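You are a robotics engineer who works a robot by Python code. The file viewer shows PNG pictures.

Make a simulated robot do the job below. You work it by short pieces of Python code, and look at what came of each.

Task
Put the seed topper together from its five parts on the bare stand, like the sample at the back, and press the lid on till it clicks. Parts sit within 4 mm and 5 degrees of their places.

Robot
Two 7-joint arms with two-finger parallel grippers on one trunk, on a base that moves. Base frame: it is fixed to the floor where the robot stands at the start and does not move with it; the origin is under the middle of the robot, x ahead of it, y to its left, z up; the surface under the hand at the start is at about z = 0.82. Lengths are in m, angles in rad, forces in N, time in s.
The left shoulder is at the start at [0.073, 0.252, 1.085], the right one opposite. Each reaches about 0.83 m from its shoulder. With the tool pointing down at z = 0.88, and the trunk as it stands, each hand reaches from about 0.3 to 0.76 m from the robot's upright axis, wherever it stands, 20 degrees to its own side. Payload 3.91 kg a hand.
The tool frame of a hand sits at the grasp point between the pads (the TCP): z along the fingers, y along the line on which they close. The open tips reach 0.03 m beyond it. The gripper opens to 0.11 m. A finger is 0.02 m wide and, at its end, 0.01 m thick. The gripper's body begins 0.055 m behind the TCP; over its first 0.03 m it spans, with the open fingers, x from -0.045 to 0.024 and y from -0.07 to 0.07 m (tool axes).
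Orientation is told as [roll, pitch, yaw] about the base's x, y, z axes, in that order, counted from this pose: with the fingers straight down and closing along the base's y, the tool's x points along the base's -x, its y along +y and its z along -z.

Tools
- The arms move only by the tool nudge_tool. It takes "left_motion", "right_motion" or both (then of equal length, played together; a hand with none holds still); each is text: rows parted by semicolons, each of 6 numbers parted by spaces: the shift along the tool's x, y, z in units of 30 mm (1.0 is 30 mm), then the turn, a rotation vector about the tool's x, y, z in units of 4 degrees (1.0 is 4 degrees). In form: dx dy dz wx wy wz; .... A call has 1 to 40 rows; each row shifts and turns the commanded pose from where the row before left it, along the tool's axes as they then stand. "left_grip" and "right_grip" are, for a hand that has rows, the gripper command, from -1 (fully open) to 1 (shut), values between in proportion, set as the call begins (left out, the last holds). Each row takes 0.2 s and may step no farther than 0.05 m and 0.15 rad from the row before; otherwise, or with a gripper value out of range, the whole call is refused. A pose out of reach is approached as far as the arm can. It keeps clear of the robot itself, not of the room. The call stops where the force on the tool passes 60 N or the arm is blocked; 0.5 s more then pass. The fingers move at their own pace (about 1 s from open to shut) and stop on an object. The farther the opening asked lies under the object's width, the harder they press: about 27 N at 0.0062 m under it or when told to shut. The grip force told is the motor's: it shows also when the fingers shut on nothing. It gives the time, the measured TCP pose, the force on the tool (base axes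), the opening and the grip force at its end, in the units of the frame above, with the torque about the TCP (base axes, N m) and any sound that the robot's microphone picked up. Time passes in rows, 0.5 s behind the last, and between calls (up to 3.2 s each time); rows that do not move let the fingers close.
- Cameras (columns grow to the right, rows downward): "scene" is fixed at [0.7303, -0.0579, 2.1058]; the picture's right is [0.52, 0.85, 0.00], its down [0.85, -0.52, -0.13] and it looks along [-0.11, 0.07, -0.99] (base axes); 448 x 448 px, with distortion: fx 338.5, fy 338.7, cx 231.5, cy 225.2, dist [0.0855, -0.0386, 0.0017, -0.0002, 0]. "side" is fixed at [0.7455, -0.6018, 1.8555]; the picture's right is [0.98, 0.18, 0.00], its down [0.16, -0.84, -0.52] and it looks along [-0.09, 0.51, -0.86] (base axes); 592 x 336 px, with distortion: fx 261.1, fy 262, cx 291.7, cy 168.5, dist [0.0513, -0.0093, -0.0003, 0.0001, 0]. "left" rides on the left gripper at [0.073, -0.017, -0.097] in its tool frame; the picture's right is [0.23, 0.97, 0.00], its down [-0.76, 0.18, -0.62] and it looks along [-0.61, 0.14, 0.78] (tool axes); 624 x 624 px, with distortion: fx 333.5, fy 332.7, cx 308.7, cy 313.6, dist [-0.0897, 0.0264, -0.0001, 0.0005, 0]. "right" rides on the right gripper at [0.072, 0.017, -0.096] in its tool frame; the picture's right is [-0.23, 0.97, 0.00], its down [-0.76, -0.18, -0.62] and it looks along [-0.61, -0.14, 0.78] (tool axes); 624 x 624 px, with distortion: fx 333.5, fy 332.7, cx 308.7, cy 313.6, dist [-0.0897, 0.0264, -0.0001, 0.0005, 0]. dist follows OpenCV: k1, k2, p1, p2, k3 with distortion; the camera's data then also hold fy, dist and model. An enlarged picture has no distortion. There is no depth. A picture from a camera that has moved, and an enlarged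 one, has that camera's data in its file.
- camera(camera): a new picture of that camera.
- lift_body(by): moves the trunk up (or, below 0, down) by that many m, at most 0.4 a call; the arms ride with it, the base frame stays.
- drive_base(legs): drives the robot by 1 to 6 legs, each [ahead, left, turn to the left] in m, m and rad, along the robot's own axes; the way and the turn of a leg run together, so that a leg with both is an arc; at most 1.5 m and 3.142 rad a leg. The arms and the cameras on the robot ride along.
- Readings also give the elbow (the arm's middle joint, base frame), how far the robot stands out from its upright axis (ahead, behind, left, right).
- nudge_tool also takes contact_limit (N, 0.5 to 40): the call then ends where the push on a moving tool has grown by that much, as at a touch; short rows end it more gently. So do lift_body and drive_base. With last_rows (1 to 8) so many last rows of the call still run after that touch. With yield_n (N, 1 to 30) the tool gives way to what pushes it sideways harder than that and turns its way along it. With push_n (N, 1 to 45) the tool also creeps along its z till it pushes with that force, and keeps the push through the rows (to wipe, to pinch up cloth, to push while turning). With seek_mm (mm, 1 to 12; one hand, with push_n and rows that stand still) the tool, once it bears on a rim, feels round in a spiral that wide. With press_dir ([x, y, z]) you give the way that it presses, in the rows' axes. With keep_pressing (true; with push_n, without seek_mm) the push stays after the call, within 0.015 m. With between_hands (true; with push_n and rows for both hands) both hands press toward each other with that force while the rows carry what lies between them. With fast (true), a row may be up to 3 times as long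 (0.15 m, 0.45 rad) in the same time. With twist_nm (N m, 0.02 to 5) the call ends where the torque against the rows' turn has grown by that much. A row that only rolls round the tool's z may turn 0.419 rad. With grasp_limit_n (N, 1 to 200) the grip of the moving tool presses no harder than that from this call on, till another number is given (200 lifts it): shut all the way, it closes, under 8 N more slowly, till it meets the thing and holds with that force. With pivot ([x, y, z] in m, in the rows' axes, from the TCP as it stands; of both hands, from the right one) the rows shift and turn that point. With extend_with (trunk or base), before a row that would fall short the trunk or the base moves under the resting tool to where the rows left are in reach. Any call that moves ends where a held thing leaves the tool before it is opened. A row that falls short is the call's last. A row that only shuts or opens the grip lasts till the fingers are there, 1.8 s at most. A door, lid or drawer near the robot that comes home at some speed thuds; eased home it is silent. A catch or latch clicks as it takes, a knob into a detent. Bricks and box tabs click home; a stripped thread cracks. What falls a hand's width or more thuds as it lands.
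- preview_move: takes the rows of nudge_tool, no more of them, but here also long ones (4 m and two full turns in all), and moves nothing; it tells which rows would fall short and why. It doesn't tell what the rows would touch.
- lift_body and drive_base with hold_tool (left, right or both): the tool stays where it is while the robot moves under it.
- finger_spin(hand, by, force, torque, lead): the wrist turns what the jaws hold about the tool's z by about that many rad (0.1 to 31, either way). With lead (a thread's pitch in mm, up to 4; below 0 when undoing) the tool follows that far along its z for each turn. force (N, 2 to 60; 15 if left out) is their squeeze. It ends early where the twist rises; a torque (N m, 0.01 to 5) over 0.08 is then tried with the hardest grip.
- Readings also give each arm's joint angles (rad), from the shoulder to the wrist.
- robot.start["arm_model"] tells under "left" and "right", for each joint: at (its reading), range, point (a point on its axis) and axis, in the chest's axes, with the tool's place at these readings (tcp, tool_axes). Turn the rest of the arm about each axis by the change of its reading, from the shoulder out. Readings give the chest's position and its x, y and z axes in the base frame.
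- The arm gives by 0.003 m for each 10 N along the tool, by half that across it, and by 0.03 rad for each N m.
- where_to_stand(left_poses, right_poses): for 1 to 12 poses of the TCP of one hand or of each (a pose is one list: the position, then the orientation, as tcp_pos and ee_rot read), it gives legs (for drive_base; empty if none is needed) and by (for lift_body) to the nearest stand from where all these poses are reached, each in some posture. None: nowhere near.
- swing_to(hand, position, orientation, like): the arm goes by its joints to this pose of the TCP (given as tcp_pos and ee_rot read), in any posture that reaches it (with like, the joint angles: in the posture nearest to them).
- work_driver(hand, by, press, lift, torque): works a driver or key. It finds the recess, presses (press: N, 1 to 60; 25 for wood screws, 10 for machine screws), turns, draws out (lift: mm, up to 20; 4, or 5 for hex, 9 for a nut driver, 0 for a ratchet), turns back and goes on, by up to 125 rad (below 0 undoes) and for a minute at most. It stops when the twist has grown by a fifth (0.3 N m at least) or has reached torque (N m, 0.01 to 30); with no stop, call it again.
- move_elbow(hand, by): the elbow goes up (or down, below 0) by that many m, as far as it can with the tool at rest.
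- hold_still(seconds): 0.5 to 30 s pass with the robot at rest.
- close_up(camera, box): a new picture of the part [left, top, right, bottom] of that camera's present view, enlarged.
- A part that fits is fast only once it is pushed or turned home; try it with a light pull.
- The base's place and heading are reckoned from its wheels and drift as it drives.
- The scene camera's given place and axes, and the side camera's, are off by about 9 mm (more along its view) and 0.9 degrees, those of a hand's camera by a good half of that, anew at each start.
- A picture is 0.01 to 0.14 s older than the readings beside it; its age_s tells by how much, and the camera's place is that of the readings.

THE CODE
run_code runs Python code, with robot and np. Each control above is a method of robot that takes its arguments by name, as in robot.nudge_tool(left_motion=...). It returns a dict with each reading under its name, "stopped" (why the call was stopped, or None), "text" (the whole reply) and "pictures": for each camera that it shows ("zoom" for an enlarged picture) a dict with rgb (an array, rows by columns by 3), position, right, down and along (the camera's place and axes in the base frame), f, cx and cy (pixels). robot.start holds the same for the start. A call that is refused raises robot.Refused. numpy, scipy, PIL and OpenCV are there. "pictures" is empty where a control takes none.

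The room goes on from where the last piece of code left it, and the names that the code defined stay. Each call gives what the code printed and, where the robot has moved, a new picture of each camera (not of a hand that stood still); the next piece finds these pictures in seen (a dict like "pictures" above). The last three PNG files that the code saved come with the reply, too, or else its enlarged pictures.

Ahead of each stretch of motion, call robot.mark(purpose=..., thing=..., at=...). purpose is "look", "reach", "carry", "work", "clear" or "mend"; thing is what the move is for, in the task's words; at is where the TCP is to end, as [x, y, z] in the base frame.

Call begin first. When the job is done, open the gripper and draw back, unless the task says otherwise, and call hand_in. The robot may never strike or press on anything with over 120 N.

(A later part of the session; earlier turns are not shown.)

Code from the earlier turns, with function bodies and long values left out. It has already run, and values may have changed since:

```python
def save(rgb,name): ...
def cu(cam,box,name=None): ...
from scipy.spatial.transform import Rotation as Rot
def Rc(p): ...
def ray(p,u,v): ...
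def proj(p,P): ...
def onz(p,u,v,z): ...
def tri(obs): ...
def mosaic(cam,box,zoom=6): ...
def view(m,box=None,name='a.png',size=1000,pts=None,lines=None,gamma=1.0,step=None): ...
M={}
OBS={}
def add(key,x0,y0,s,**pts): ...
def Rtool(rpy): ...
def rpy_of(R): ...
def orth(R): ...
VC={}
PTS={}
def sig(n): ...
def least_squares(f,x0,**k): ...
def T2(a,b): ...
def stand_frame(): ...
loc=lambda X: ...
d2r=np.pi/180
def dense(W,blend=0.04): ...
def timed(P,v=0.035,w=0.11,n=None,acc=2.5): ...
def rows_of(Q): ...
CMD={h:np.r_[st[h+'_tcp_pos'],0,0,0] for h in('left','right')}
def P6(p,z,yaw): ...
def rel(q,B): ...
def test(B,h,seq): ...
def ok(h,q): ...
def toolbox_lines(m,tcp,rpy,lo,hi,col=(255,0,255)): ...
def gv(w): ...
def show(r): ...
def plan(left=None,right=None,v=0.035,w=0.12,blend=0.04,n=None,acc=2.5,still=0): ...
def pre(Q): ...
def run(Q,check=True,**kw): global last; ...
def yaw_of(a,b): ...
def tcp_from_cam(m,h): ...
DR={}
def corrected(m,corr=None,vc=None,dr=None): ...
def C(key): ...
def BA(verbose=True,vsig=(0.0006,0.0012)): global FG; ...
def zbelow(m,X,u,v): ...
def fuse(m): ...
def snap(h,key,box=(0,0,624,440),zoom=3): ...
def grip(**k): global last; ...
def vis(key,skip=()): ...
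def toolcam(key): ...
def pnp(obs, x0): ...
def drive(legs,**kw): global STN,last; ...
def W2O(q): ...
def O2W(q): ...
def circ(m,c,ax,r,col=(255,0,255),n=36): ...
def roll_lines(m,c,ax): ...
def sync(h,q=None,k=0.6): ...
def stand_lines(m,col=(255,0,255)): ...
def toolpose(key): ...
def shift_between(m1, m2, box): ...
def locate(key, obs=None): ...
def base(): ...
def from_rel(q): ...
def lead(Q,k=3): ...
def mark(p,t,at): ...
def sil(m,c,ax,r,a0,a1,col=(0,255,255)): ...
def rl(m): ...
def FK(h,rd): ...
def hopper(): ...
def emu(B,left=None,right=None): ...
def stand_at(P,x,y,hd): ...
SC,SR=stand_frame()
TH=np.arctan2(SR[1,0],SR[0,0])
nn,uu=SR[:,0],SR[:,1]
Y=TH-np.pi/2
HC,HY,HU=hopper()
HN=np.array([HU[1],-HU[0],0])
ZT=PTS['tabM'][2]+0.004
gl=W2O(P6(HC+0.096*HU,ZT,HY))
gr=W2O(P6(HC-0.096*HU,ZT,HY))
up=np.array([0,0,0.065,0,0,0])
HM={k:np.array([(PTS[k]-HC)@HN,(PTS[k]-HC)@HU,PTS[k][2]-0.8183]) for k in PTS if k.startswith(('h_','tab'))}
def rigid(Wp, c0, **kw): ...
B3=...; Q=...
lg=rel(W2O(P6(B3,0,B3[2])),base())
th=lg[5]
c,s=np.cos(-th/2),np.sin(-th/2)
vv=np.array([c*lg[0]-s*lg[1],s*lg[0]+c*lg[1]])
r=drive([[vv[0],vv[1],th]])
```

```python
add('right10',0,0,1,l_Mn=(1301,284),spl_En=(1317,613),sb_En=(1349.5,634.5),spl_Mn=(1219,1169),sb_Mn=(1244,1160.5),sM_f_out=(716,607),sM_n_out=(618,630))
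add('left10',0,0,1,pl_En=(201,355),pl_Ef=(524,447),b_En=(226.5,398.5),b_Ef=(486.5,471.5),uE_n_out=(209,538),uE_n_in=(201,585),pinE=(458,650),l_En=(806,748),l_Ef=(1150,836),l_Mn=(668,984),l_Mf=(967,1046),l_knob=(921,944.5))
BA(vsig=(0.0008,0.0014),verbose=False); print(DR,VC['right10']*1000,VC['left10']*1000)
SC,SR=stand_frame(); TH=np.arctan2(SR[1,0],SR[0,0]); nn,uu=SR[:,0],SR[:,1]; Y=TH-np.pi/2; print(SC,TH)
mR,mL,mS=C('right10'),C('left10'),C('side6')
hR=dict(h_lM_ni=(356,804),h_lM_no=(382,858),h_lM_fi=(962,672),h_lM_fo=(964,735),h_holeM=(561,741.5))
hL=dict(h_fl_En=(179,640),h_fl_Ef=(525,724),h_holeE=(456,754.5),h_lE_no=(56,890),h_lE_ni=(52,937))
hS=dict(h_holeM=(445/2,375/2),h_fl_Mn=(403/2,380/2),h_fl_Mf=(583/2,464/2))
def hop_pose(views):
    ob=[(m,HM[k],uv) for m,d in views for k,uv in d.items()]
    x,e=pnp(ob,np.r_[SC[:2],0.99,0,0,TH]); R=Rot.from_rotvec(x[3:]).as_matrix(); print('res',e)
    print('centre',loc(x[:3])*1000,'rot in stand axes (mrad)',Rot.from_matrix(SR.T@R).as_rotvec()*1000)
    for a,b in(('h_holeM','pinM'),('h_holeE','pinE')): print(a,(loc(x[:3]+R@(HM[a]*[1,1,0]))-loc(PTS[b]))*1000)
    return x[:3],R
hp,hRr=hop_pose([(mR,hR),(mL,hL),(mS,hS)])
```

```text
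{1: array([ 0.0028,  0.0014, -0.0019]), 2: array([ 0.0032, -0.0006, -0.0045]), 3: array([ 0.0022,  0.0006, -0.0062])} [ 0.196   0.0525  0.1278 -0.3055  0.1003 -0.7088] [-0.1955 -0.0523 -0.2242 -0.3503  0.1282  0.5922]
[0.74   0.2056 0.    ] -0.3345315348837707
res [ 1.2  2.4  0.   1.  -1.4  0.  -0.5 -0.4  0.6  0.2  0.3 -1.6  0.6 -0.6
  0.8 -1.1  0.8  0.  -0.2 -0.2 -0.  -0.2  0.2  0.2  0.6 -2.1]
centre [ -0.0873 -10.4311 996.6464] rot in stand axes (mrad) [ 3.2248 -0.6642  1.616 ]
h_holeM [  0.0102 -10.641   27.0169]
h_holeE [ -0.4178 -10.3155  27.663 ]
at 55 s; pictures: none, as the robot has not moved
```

```python
sync('right',W2O(toolpose('right10')),1.0); sync('left',W2O(toolpose('left10')),1.0)
for h in CMD: CMD[h][3:5]*=0.4
def mid(): return np.r_[(CMD['left'][:3]+CMD['right'][:3])/2,0,0,yaw_of(CMD['left'][:3],CMD['right'][:3])]
c0=mid(); d=np.r_[0.0105*uu+0.0002*nn,0,0,-0.0015]
Q=rigid([c0+d+[0,0,-0.011,0,0,0],c0+d+[0,0,-0.022,0,0,0]],c0,v=0.007,blend=0.005,acc=1.5)
r=run(Q)
snap('right','right11',box=(104,0,624,416)); snap('left','left11',box=(208,0,624,416))
for k,nm in(('right11','a.png'),('left11','b.png')):
    v_=vis(k,('td_','tr_','h_','tab')); view(M[k],None,nm,size=max(M[k]['rgb'].shape[:2]),pts=list(v_.values()),gamma=0.8); print({n:np.round(q,1).tolist() for n,q in v_.items()})
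M['side7']=mosaic('side',[270,95,369,151]); view(M['side7'],[180,160,340,300],'c.png',size=960)
```

```text
preview {'left': 6, 'right': 6} every row is in reach
stopped: None t 56.9
left [0.7689, 0.2965, 1.0723] [0.005, 0.004, -1.896] err [ 0.4  0.6 -0.3] F [3.4, 6.4, -2.8] M [-0.03, 0.02, 0.16] w 0.0358 g 27.3 q [2.456, 0.829, -1.398, 2.093, 1.997, -1.815, -0.18] el [0.7844, 0.5905, 1.1779]
right [0.7062, 0.1129, 1.0718] [0.0, -0.002, -1.899] err [-0.7 -0.9 -0.1] F [-3.6, -5.9, -1.2] M [0.08, -0.03, 0.06] w 0.0358 g 27.5 q [2.583, 0.236, -1.566, 1.749, -1.094, 1.604, -0.101] el [0.5552, -0.1548, 1.2373]
{"left joints allow a turn about the tool's z of": [2.793, -3.316], "right joints allow a turn about the tool's z of": [3.316, -2.967], 'trunk travel left (down, up)': [-0.351, 0.163], 'robot x, y, heading': [0.3263, 0.2578, -0.38], 'chest position': [0.3775, 0.2397, 1.0973]}
right11 pose [ 0.7063  0.1133  1.0717 -0.0004 -0.0016 -1.8983] cam-tcp [ 0.3  1.4 -0.3 -1.3  1.4  2.5]
left11 pose [ 0.7681  0.2964  1.0724  0.0037  0.0033 -1.8964] cam-tcp [-2.6 -0.4  0.3 -4.3 -2.5 -1.3]
{'pl_Mn': [600.7, 849.6], 'pl_Mf': [869.4, 794.2], 'b_Mn': [618.8, 829.9], 'b_Mf': [841.2, 783.0], 'pinM': [566.1, 717.7], 'uM_n_out': [529.3, 726.5], 'uM_f_out': [835.3, 657.2], 'uM_f_in': [829.4, 609.0], 'sM_n_out': [627.4, 703.8], 'sM_f_out': [730.7, 680.7], 'uM_base_f': [780.7, 520.4], 'sb_Mn': [1262.3, 1204.6], 'spl_Mn': [1236.1, 1212.5], 'g_En': [1087.4, 1239.8], 'g_Ef': [1347.0, 1243.6], 'spl_Mf': [1451.3, 1182.4], 'spl_En': [1347.4, 660.0], 'sb_Mf': [1440.0, 1180.0], 's_pinM': [1546.8, 1322.0], 'l_Mn': [1334.6, 328.4], 'uM_n_in': [516.0, 683.3], 'sb_En': [1380.3, 682.6]}
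{'pl_Mn': [92.2, 1111.5], 'pl_Mf': [304.5, 1147.8], 'pl_Ef': [523.6, 497.1], 'pl_En': [188.9, 404.5], 'b_Mn': [113.2, 1108.2], 'b_Mf': [288.2, 1138.1], 'b_Ef': [484.8, 521.9], 'pinM': [135.0, 1207.6], 'pinE': [453.5, 733.5], 'uM_n_out': [103.8, 1176.1], 'uM_f_out': [314.1, 1210.2], 'uM_f_in': [321.6, 1189.8], 'uE_n_in': [184.4, 663.0], 'uE_n_out': [191.8, 616.0], 'uE_f_in': [489.0, 735.8], 'uE_f_out': [503.5, 693.3], 'sE_n_in': [300.4, 690.5], 'sE_f_in': [380.1, 709.7], 'sM_n_out': [175.0, 1187.4], 'sM_f_out': [245.9, 1199.0], 'uM_base_f': [317.4, 985.2], 'spl_En': [623.3, 1183.7], 'l_En': [814.8, 797.5], 'l_Ef': [1168.5, 884.0], 'l_Mn': [673.2, 1031.2], 'l_knob': [933.4, 995.8], 'l_Mf': [978.9, 1092.1], 'uM_n_in': [107.9, 1155.0], 'b_En': [214.9, 449.5], 'sb_En': [635.9, 1204.1]}
at 57 s; pictures: scene, right, left, side, a.png, b.png, c.png
```

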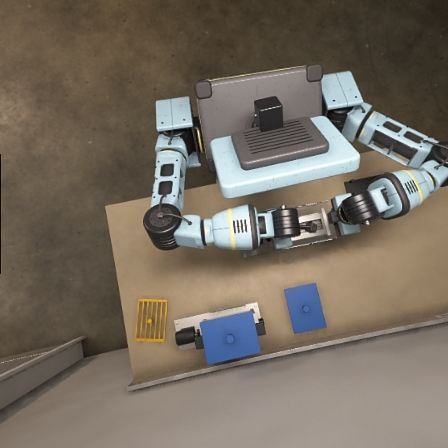

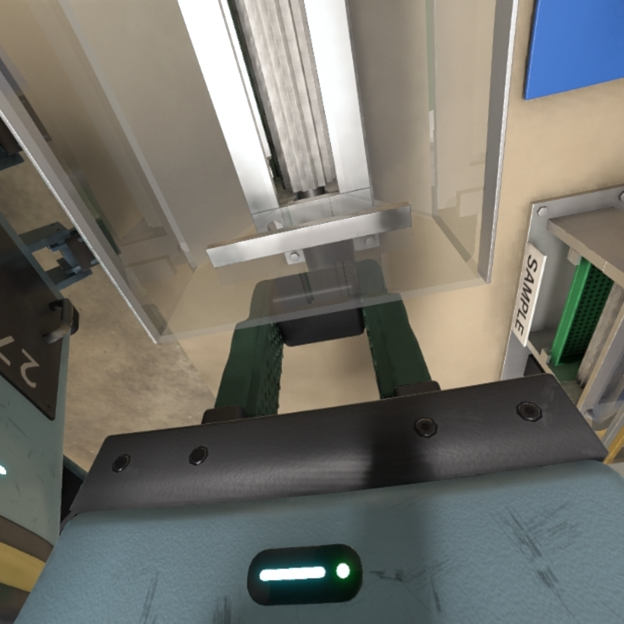

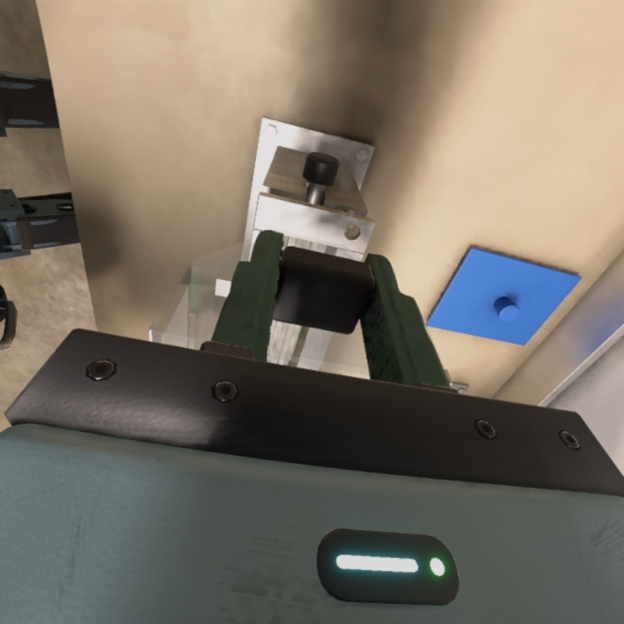

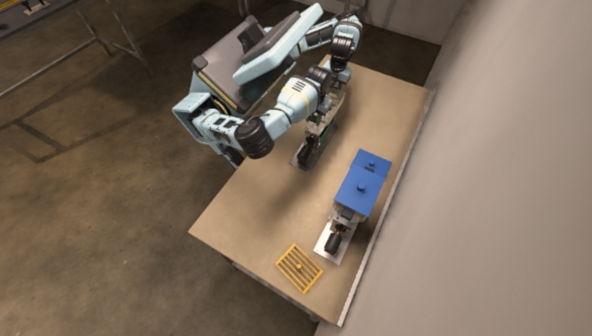

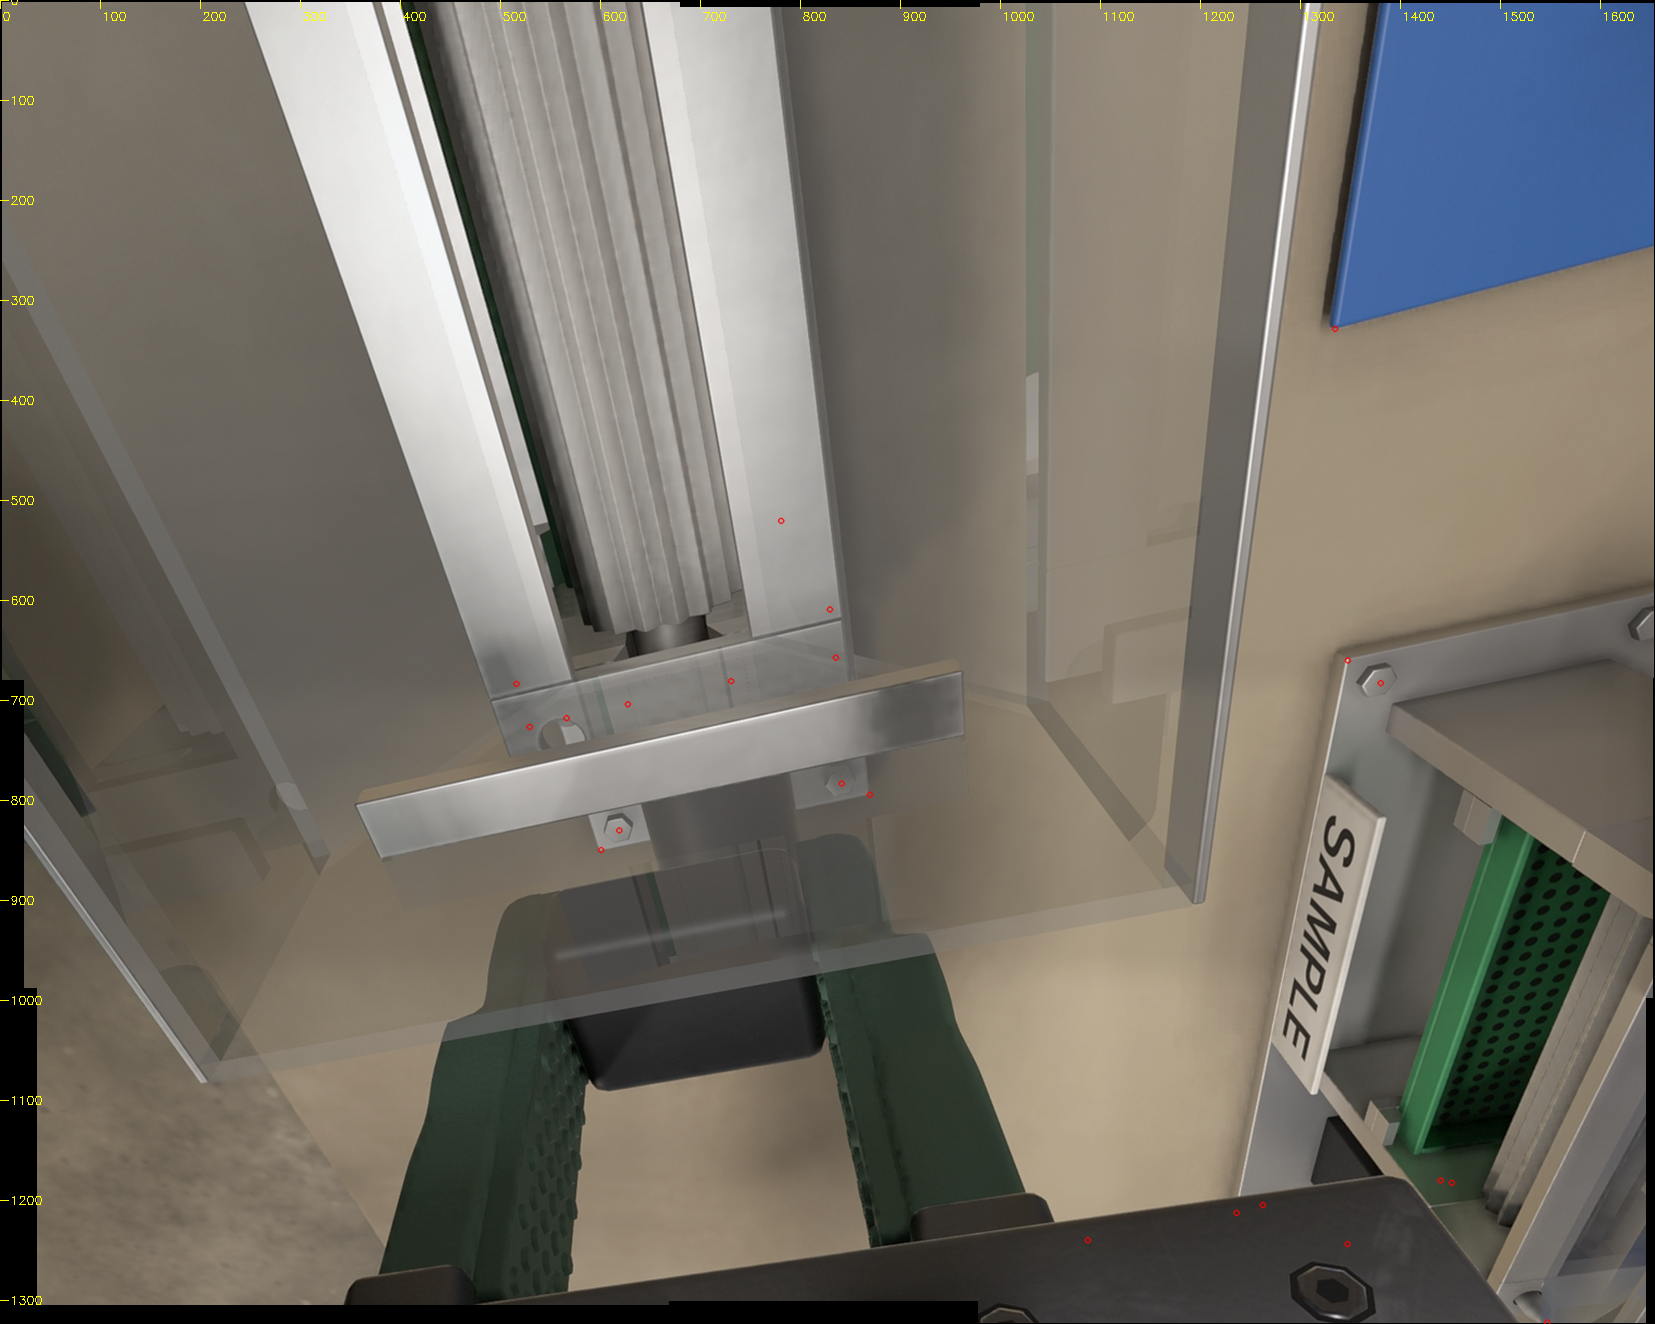

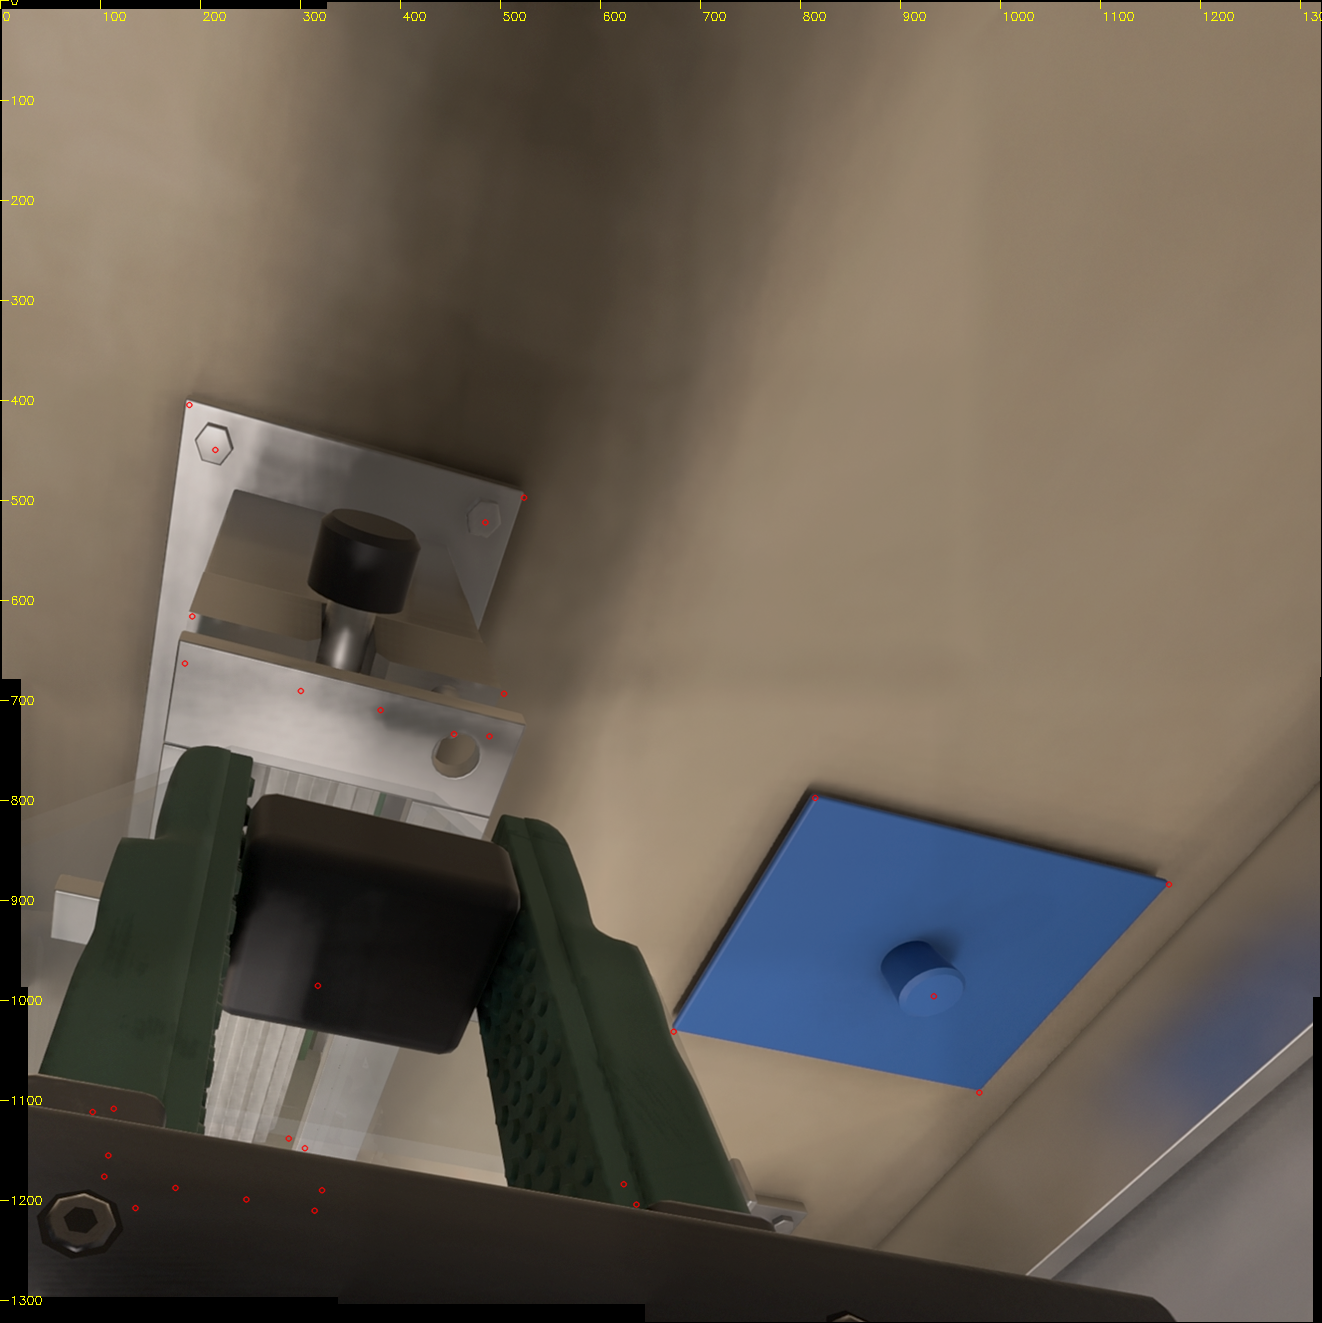

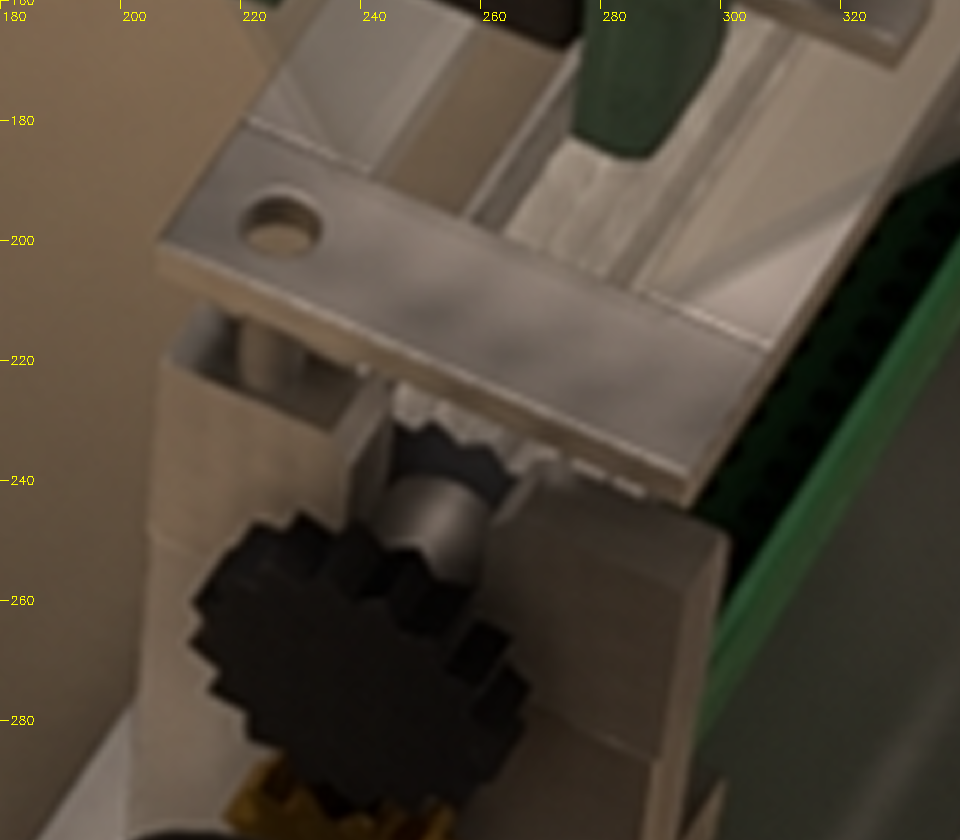

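```python
qR,mR=locate('right11',dict(l_Mn=(1334,327),spl_En=(1346,659),sb_En=(1379.5,681.5),b_Mn=(618.5,829),pl_Mn=(600,849),b_Mf=(840.5,782)))
qL,mL=locate('left11',dict(pl_En=(187,400),pl_Ef=(523,492),b_En=(213.5,444.5),b_Ef=(484,517.5),uE_n_out=(190,611),l_En=(814,793),l_Ef=(1169,881),l_Mn=(672,1028),l_Mf=(979,1090),l_knob=(933,992.5)))
hS=dict(h_holeM=(180+281/6,160+226/6),h_fl_Mn=(180+158/6,160+241/6),h_fl_Mf=(180+690/6,160+479/6))
hp,hRr=hop_pose([(mR,hR),(mL,hL),(C('side7'),hS)])
off=loc(hp); dy=Rot.from_matrix(SR.T@hRr).as_rotvec()[2]
if np.linalg.norm(off[:2])<0.002:
    c0=mid(); d=np.r_[-0.7*(off[0]*nn+off[1]*uu),0,0,-0.7*dy]; dz=PTS['uM_n_in'][2]-hp[2]-0.002; print(d,dz)
    Q=rigid([c0+d+[0,0,-0.004,0,0,0],c0+d+[0,0,dz,0,0,0]],c0,v=0.0025,blend=0.001,acc=1)
    r=run(Q,contact_limit=8)
    M['side8']=mosaic('side',[270,95,369,151]); view(M['side8'],[180,160,340,300],'c.png',size=960,gamma=0.8)
    cu('left',[230,110,400,280],'b.png')
```

```text
locate rms 0.18 vs reading [ 0.  -0.3  0.2  0.3 -0.2 -0. ]
locate rms 0.35 vs reading [ 0.3 -1.   0.3  0.3 -1.  -0.2]
res [ 0.7  1.3 -0.6  0.1 -0.6 -0.1  0.1 -0.3  0.4  0.2  0.2 -1.1  0.2  0.1
  0.4 -0.5  0.6  0.2 -0.5 -0.1 -0.1  0.1  0.1  0.4 -0.1 -0.1]
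centre [  0.0184  -0.6988 974.7734] rot in stand axes (mrad) [ 1.885  -0.2831 -1.596 ]
h_holeM [-0.1667 -0.8317  5.2709]
h_holeE [-0.0295 -0.6599  5.6629]
[ 0.0001  0.0005 -0.      0.      0.      0.0011] -0.023255676881197895
preview {'left': 11, 'right': 11} every row is in reach
stopped: None t 59.3
left [0.7687, 0.2971, 1.0517] [0.005, 0.004, -1.896] err [0.1 0.7 2.3] F [3.0, 2.4, 0.7] M [0.18, 0.04, 0.18] w 0.036 g 27.0 q [2.416, 0.846, -1.412, 2.131, 1.955, -1.785, -0.173] el [0.7844, 0.5947, 1.1646]
right [0.7054, 0.1143, 1.0507] [0.0, -0.002, -1.897] err [-1.7  0.1  2.1] F [-1.5, -1.7, 4.4] M [0.0, 0.06, 0.11] w 0.0358 g 26.6 q [2.55, 0.236, -1.587, 1.78, -1.129, 1.569, -0.084] el [0.5568, -0.1563, 1.23]
{"left joints allow a turn about the tool's z of": [2.793, -3.316], "right joints allow a turn about the tool's z of": [3.316, -2.967], 'trunk travel left (down, up)': [-0.351, 0.163], 'robot x, y, heading': [0.3263, 0.2579, -0.38], 'chest position': [0.3771, 0.2398, 1.0974]}
at 59 s; pictures: scene, right, left, side, c.png, b.png
```

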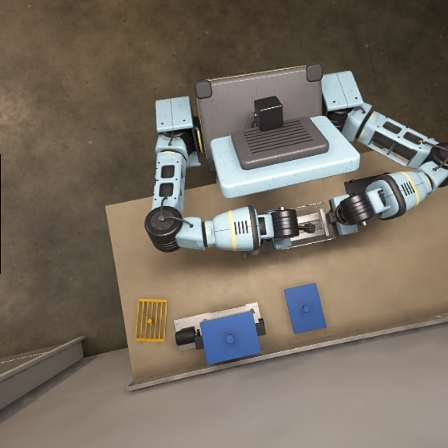

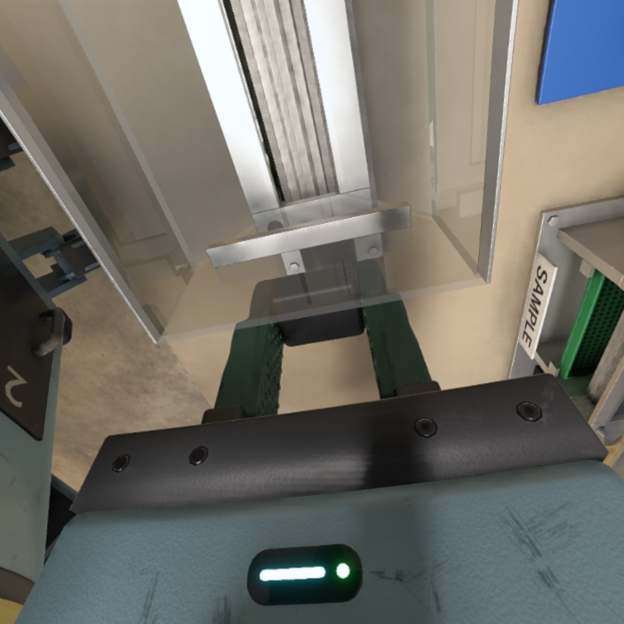

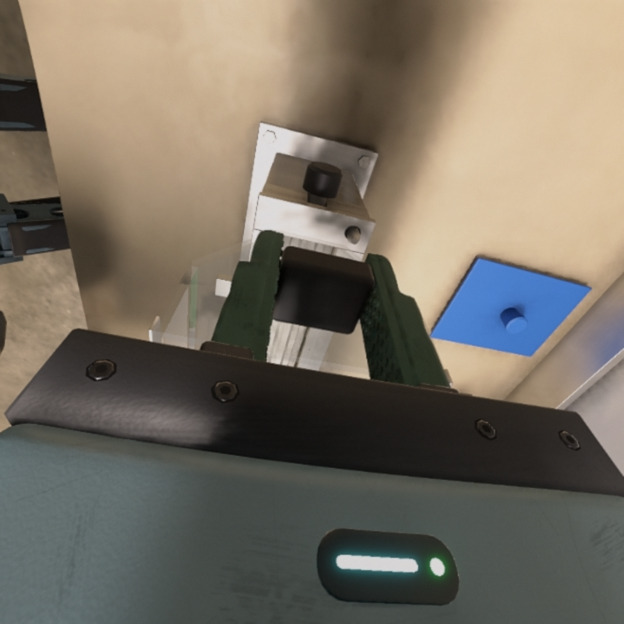

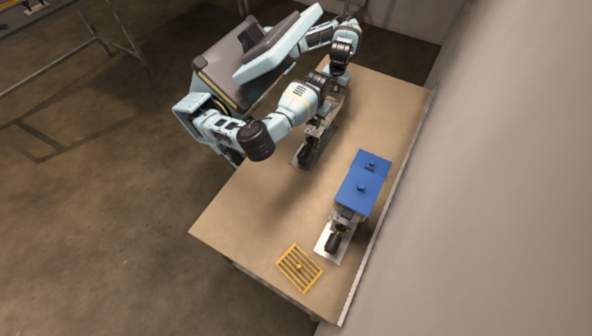

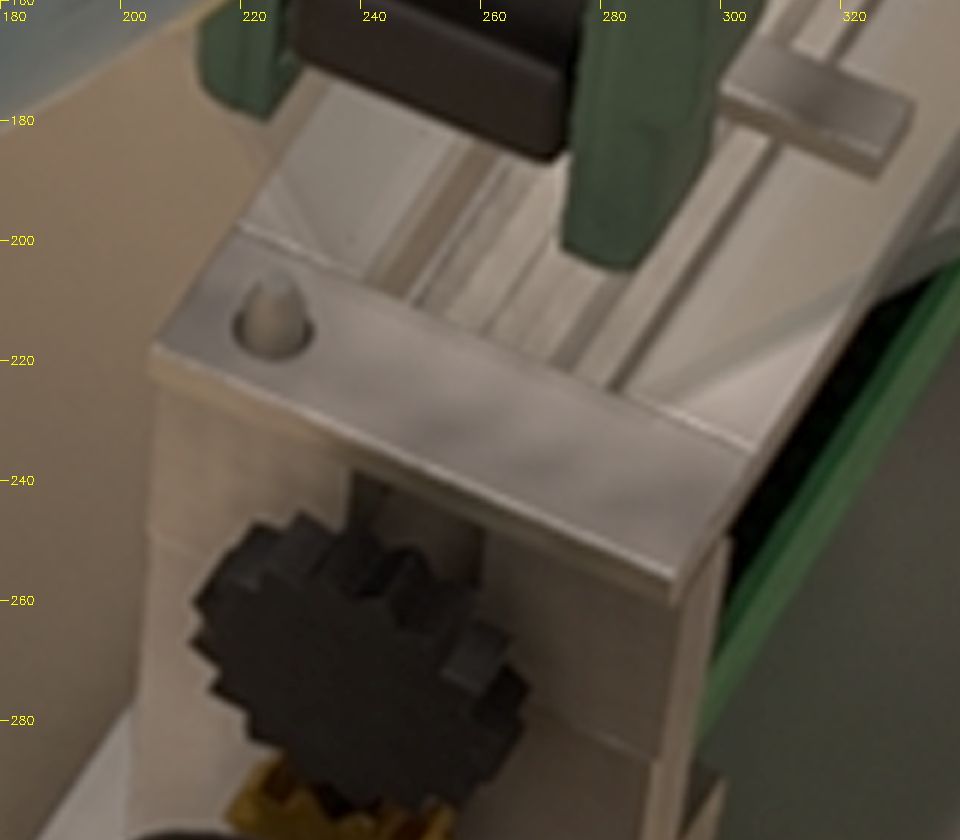

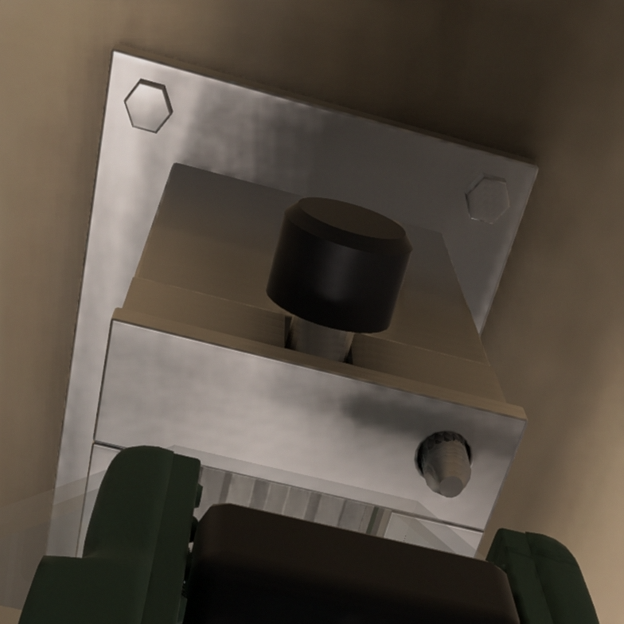

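```python
def T(n,u): return n*nn+u*uu
tn=lambda X:np.array([np.asarray(X)[:3]@nn,np.asarray(X)[:3]@uu,X[2]])
yg=yaw_of(PTS['g_Mn']+PTS['g_En'],PTS['g_Mf']+PTS['g_Ef']); yl=yaw_of(PTS['l_Mn']+PTS['l_En'],PTS['l_Mf']+PTS['l_Ef'])
GC=np.mean([PTS[k] for k in('g_Mn','g_En','g_Mf','g_Ef')],0); print(GC,PTS['g_knob'],yg,tn(GC),tn(SC),tn(PTS['l_knob']))
Rg=Rtool([0,0,yg]); GM={k:(PTS[k]-GC)@Rg for k in('g_Mn','g_En','g_Mf','g_Ef','g_knob')}; print(GM)
g=W2O(P6(PTS['g_knob'],0.858,yg)); cR=CMD['right'].copy(); cL=CMD['left'].copy()
pk=from_rel([0.46,0.38,1.09,0,0,-1.0])
mark('clear','hopper',cR[:3]-0.06*uu)
r=grip(left=gv(0.052),right=gv(0.052))
Q=plan(right=[P6(cR[:3]-0.07*uu,1.062,cR[5]),W2O(P6(T(0.71,-0.01),1.04,yg-0.3)),g+[0,0,0.10,0,0,0],g],blend=[0,0.03,0.1,0.05,0])
Ql=plan(left=[P6(cL[:3]+0.06*uu,1.065,cL[5]),pk],blend=0.03,v=0.025)['left']; Q['left']=np.vstack([Ql]+[Ql[-1]]*(len(Q['right'])-len(Ql)))
print(np.array([tn(q) for q in Q['right']]))
mark('reach','yellow grate',g)
r=run(Q)
snap('right','right12')
v_=vis('right12',('td_','tr_','h_','tab')); view(M['right12'],None,'a.png',size=max(M['right12']['rgb'].shape[:2]),pts=list(v_.values())); print({n:np.round(q,1).tolist() for n,q in v_.items()})
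```

```text
[ 0.7446 -0.4099  0.8234] [ 0.7446 -0.4099  0.8479] -0.5875959683842794 [ 0.8379 -0.1427  0.8234] [0.6315 0.4371 0.    ] [0.9125 0.419  0.8536]
{'g_Mn': array([ 0.0745, -0.0538, -0.    ]), 'g_En': array([0.0747, 0.0538, 0.    ]), 'g_Mf': array([-0.0744, -0.0538,  0.    ]), 'g_Ef': array([-0.0747,  0.0538, -0.    ]), 'g_knob': array([ 0.    , -0.    , -0.0245])}
stopped: None t 60.8
left [0.7678, 0.2974, 1.05] [0.002, 0.004, -1.902] err [-0.8  1.   0.6] F [0.6, -0.3, 1.1] M [0.02, -0.02, 0.01] w 0.0516 g 0.1 q [2.414, 0.845, -1.412, 2.133, 1.953, -1.784, -0.176] el [0.7871, 0.5916, 1.1617]
right [0.7055, 0.1142, 1.0507] [0.0, 0.0, -1.897] err [-1.6  0.   2.1] F [0.4, -0.6, -0.3] M [0.0, -0.02, -0.03] w 0.0516 g 0.0 q [2.55, 0.236, -1.587, 1.78, -1.129, 1.569, -0.084] el [0.5568, -0.1563, 1.23]
{"left joints allow a turn about the tool's z of": [2.793, -3.316], "right joints allow a turn about the tool's z of": [3.316, -2.967], 'trunk travel left (down, up)': [-0.351, 0.163], 'robot x, y, heading': [0.3263, 0.2578, -0.38], 'chest position': [0.3772, 0.2397, 1.0973]}
[[ 0.6304  0.34    1.0486]
 [ 0.6304  0.3335  1.0499]
 [ 0.6304  0.3138  1.0536]
 [ 0.6311  0.2826  1.059 ]
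 [ 0.6364  0.2497  1.0602]
 [ 0.6454  0.2179  1.0579]
 [ 0.6544  0.1863  1.0554]
 [ 0.6635  0.1547  1.053 ]
 [ 0.6726  0.1231  1.0505]
 [ 0.6816  0.0914  1.048 ]
 [ 0.6915  0.0598  1.0449]
 [ 0.7037  0.0292  1.0398]
 [ 0.7182  0.      1.0326]
 [ 0.735  -0.0273  1.0235]
 [ 0.7537 -0.0526  1.0124]
 [ 0.7742 -0.0757  0.9997]
 [ 0.7955 -0.0975  0.9861]
 [ 0.8165 -0.119   0.9716]
 [ 0.8327 -0.1356  0.9481]
 [ 0.8394 -0.1425  0.9164]
 [ 0.8396 -0.1427  0.8847]
 [ 0.8396 -0.1427  0.8647]
 [ 0.8396 -0.1427  0.858 ]]
preview {'right': 22, 'left': 22} every row is in reach
stopped: None t 65.6
left [0.8939, 0.4398, 1.0906] [-0.002, -0.002, -1.388] err [-0.5 -0.4  0.6] F [-0.1, 0.3, -0.9] M [-0.01, 0.02, -0.02] w 0.0516 g 0.1 q [2.517, 1.121, -1.494, 1.766, 1.85, -1.963, -0.297] el [0.7412, 0.6741, 1.1521]
right [0.7439, -0.4113, 0.8578] [0.004, -0.002, -0.585] err [-2.3 -0.8 -0.2] F [0.0, 0.7, -0.4] M [0.0, 0.05, 0.01] w 0.0516 g 0.0 q [2.065, 0.784, -1.616, 0.869, -1.545, 1.489, -2.85] el [0.4574, -0.2949, 1.0735]
{"left joints allow a turn about the tool's z of": [2.618, -3.316], "right joints allow a turn about the tool's z of": [5.76, 0.0], 'trunk travel left (down, up)': [-0.351, 0.163], 'robot x, y, heading': [0.3263, 0.2578, -0.38], 'chest position': [0.3779, 0.2401, 1.0952]}
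right12 pose [ 0.7441 -0.4107  0.8578  0.0038 -0.0022 -0.5848] cam-tcp [ 0.8  1.9  0.  -0.7 -0.8  0.8]
{'g_knob': [1021.3, 1000.9], 'sb_Mn': [1645.5, 839.7], 'spl_Mn': [1555.3, 798.5], 'g_Mn': [480.4, 515.5], 'g_En': [1346.5, 267.4], 'g_Mf': [847.9, 1233.0], 'g_Ef': [1351.0, 1154.8], 'spl_Mf': [1631.0, 1210.7], 'sb_Mf': [1686.6, 1184.2]}
at 66 s; pictures: scene, right, left, side, a.png
```

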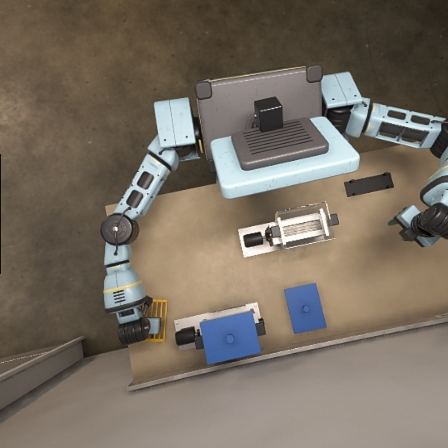

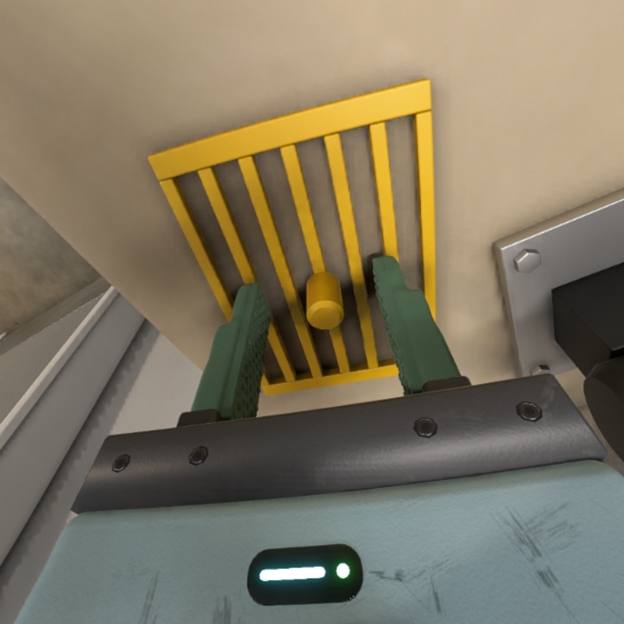

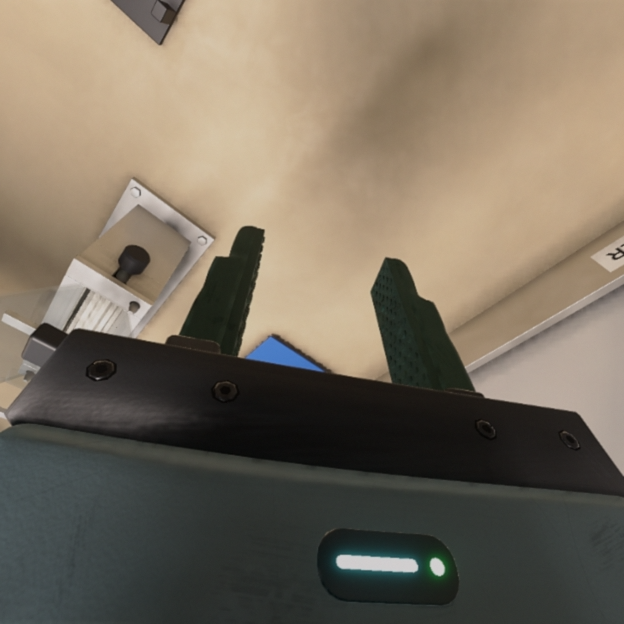

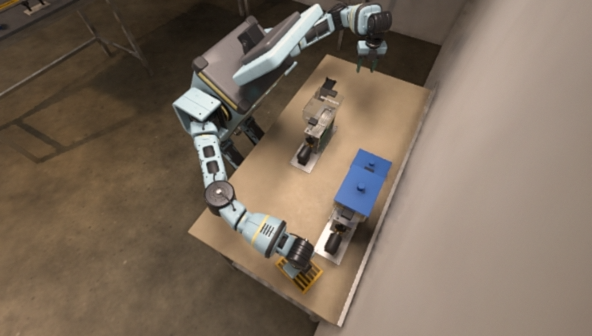

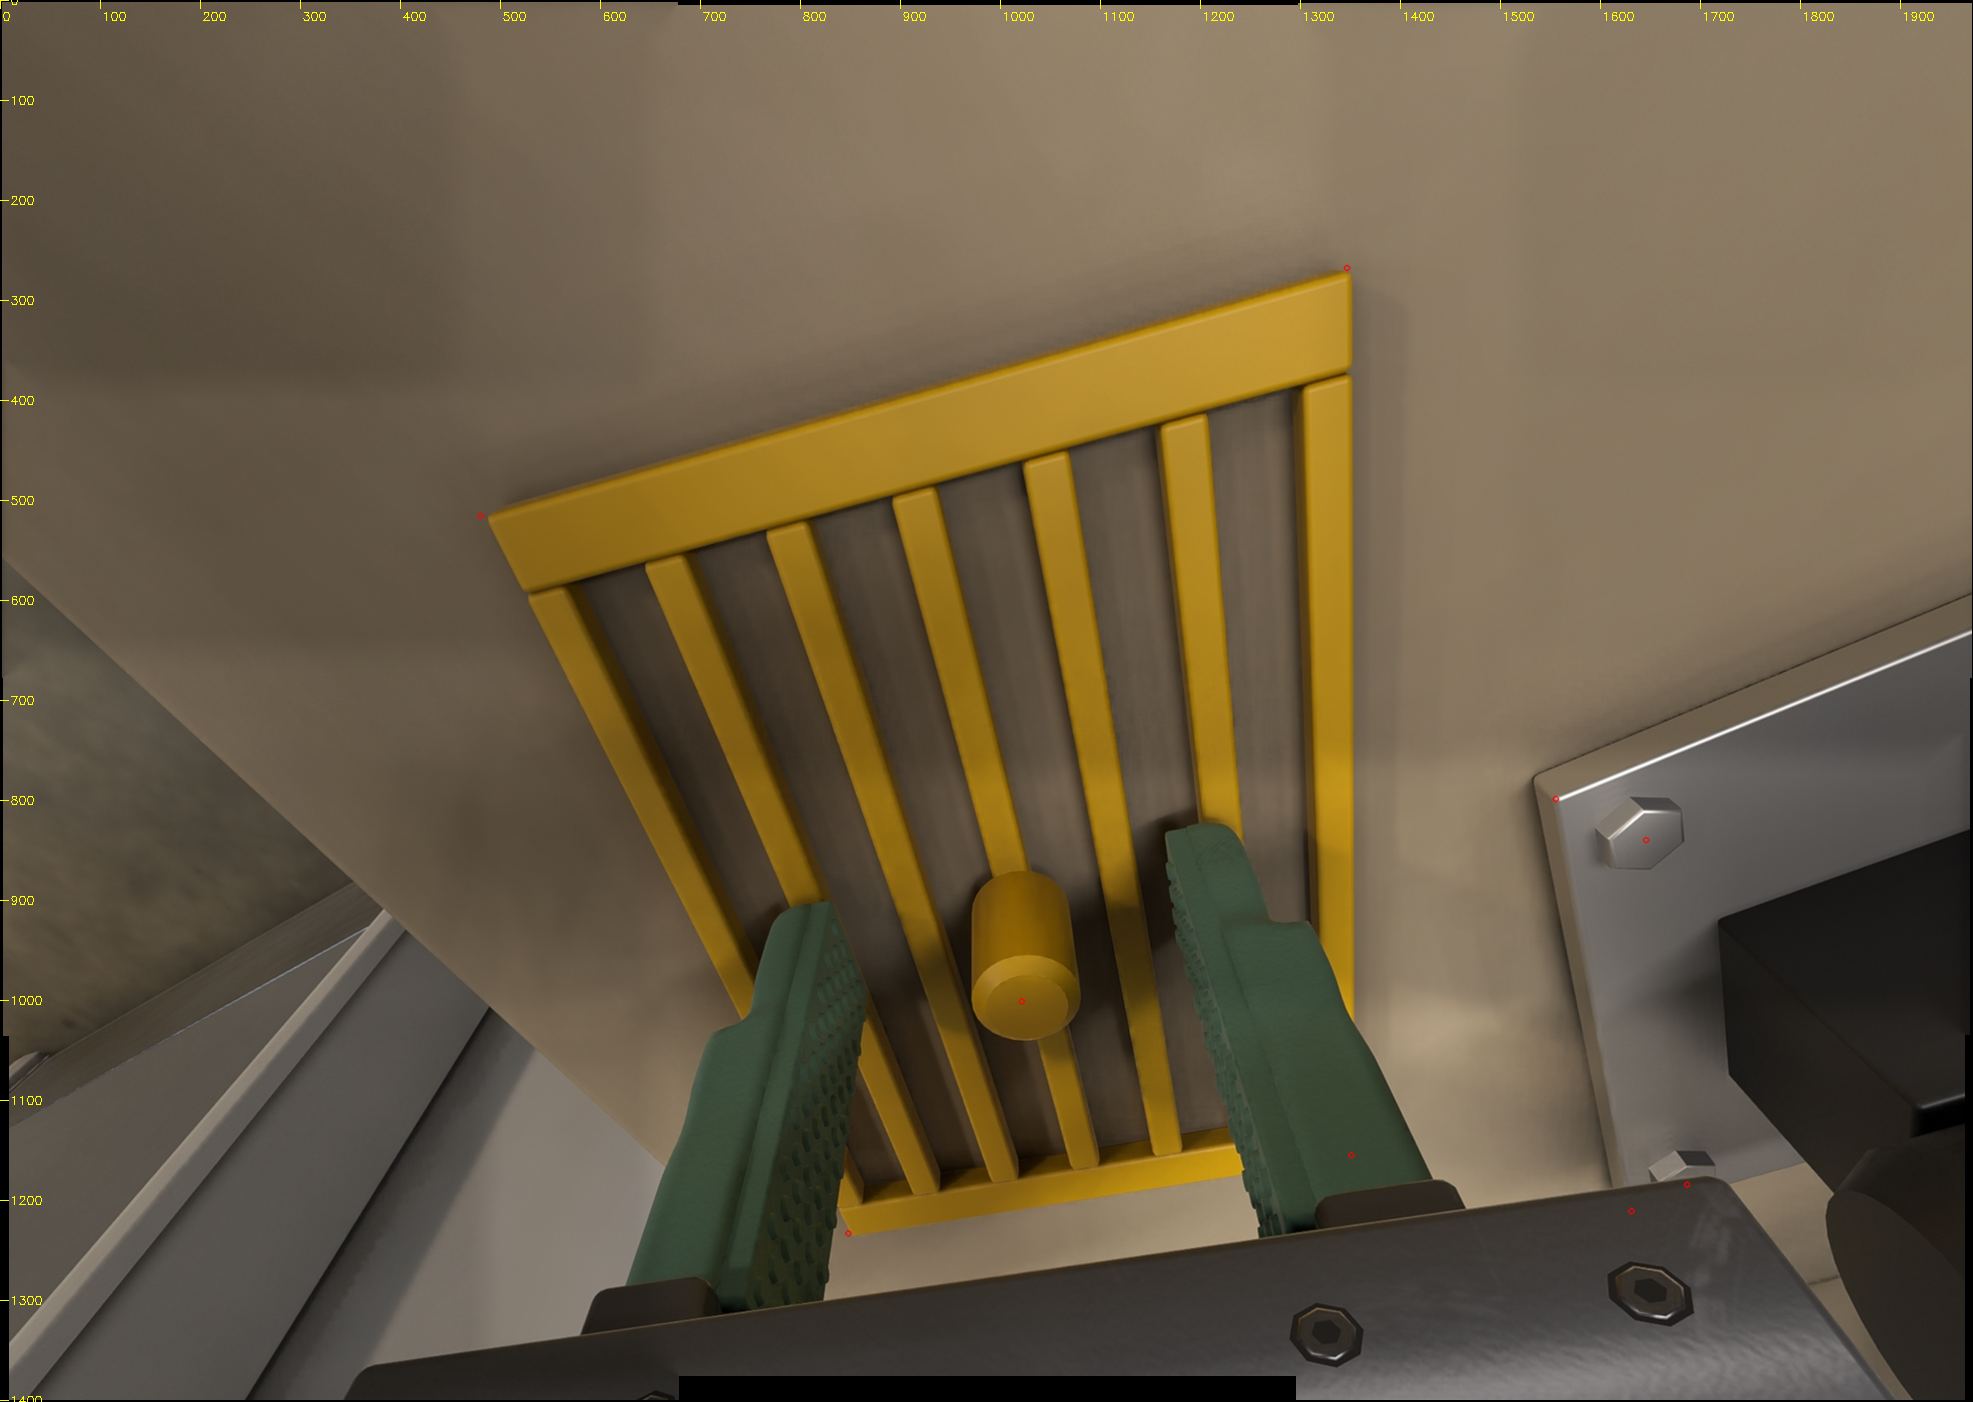

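```python
M['scene9']=mosaic('scene',[266,188,341,263]); M['side9']=mosaic('side',[270,75,369,160])
r=grip(right=1)
if 0.012<r['right_width']<0.022:
    sync('right',M['right12']['q'],0.5)
    c0=CMD['right'].copy(); mark('carry','yellow grate',W2O(P6(SC,1.059,Y)))
    Q=plan(right=[P6(c0,0.97,c0[5]-0.08),W2O(P6(T(0.69,0.0),1.09,yg-0.6)),W2O(P6(T(0.64,0.25),1.125,Y+0.15)),W2O(P6(SC,1.125,Y)),W2O(P6(SC,1.11,Y))],blend=[0,0.06,0.1,0.06,0.013,0],v=0.033)
    r=run(Q)
    snap('right','right13')
    v_=vis('right13',('td_','tr_','h_','tab','g_')); view(M['right13'],None,'a.png',size=max(M['right13']['rgb'].shape[:2]),pts=list(v_.values())); print({n:np.round(q,1).tolist() for n,q in v_.items()})
ZU=PTS['uM_n_in'][2]
HW={k:SC+SR@(v+[0,0,ZU]) for k,v in HM.items()}
view(M['scene9'],[0,60,450,390],'b.png',size=1350,pts=[proj(C('scene9'),X) for X in HW.values()])
view(M['side9'],[150,0,480,450],'c.png',size=1350,pts=[proj(C('side9'),X) for X in HW.values()])
```

```text
stopped: None t 66.3
left [0.8938, 0.4398, 1.0906] [-0.002, -0.002, -1.388] err [-0.6 -0.4  0.6] F [0.6, -0.3, -0.8] M [0.01, 0.01, 0.02] w 0.0516 g 0.1 q [2.517, 1.121, -1.494, 1.766, 1.85, -1.963, -0.297] el [0.741, 0.6764, 1.1559]
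right [0.7436, -0.4114, 0.8574] [0.004, -0.003, -0.586] err [-2.6 -0.9 -0.6] F [-0.5, -0.6, 0.0] M [0.0, -0.06, -0.01] w 0.0149 g 26.9 q [2.063, 0.784, -1.614, 0.871, -1.543, 1.489, -2.85] el [0.4574, -0.2949, 1.0735]
{"right joints allow a turn about the tool's z of": [5.76, 0.0], 'trunk travel left (down, up)': [-0.351, 0.163], 'robot x, y, heading': [0.3263, 0.2579, -0.38], 'chest position': [0.3778, 0.2401, 1.0952]}
preview {'right': 27} every row is in reach
stopped: None t 72.1
left [0.894, 0.4395, 1.0907] [-0.002, -0.002, -1.388] err [-0.4 -0.7  0.7] F [1.0, 0.4, 0.7] M [0.01, 0.02, -0.02] w 0.0516 g 0.1 q [2.51, 1.122, -1.497, 1.77, 1.848, -1.958, -0.297] el [0.7382, 0.6756, 1.1563]
right [0.7412, 0.2076, 1.1069] [-0.004, 0.001, -1.903] err [ 3.4  2.6 -3.1] F [0.5, 0.1, -1.0] M [0.01, 0.05, 0.01] w 0.0149 g 27.6 q [2.658, -0.073, -1.559, 1.388, -1.019, 1.639, -0.136] el [0.5797, -0.0536, 1.2606]
{"right joints allow a turn about the tool's z of": [1.222, -2.967], 'trunk travel left (down, up)': [-0.351, 0.163], 'robot x, y, heading': [0.3263, 0.2578, -0.38], 'chest position': [0.3776, 0.2393, 1.0972]}
right13 pose [ 0.7412  0.2077  1.1067 -0.0036  0.0011 -1.9023] cam-tcp [-0.1  0.3 -0.8  1.5  0.4  2.2]
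{'pl_Mn': [974.9, 989.2], 'pl_Mf': [1194.8, 948.6], 'pl_Ef': [1085.1, 83.3], 'pl_En': [732.0, 198.5], 'b_Mn': [990.8, 976.2], 'b_Mf': [1172.0, 942.1], 'b_Ef': [1056.1, 135.1], 'pinM': [981.7, 980.4], 'pinE': [1014.0, 229.5], 'uM_n_out': [950.0, 972.2], 'uM_f_out': [1171.4, 930.7], 'uM_f_in': [1167.5, 902.4], 'uE_n_in': [745.8, 338.0], 'uE_n_out': [726.9, 279.2], 'uE_f_in': [1073.6, 239.5], 'uE_f_out': [1063.2, 175.2], 'sE_n_in': [862.8, 302.5], 'sE_f_in': [948.8, 276.8], 'sM_n_out': [1021.6, 958.6], 'sM_f_out': [1096.3, 944.7], 'uM_base_f': [1125.4, 758.0], 'sb_Mn': [1532.7, 1264.3], 'spl_Mn': [1511.0, 1270.1], 'spl_Mf': [1694.9, 1245.8], 'spl_En': [1577.3, 852.4], 'sb_Mf': [1684.2, 1244.5], 's_pinM': [1740.4, 1381.4], 'l_En': [1596.4, 240.1], 'l_Mn': [1550.8, 631.7], 'l_knob': [1882.1, 403.5], 'uM_n_in': [942.4, 946.3], 'b_En': [771.9, 226.8], 'sb_En': [1603.9, 870.1]}
at 72 s; pictures: scene, right, side, a.png, b.png, c.png
```

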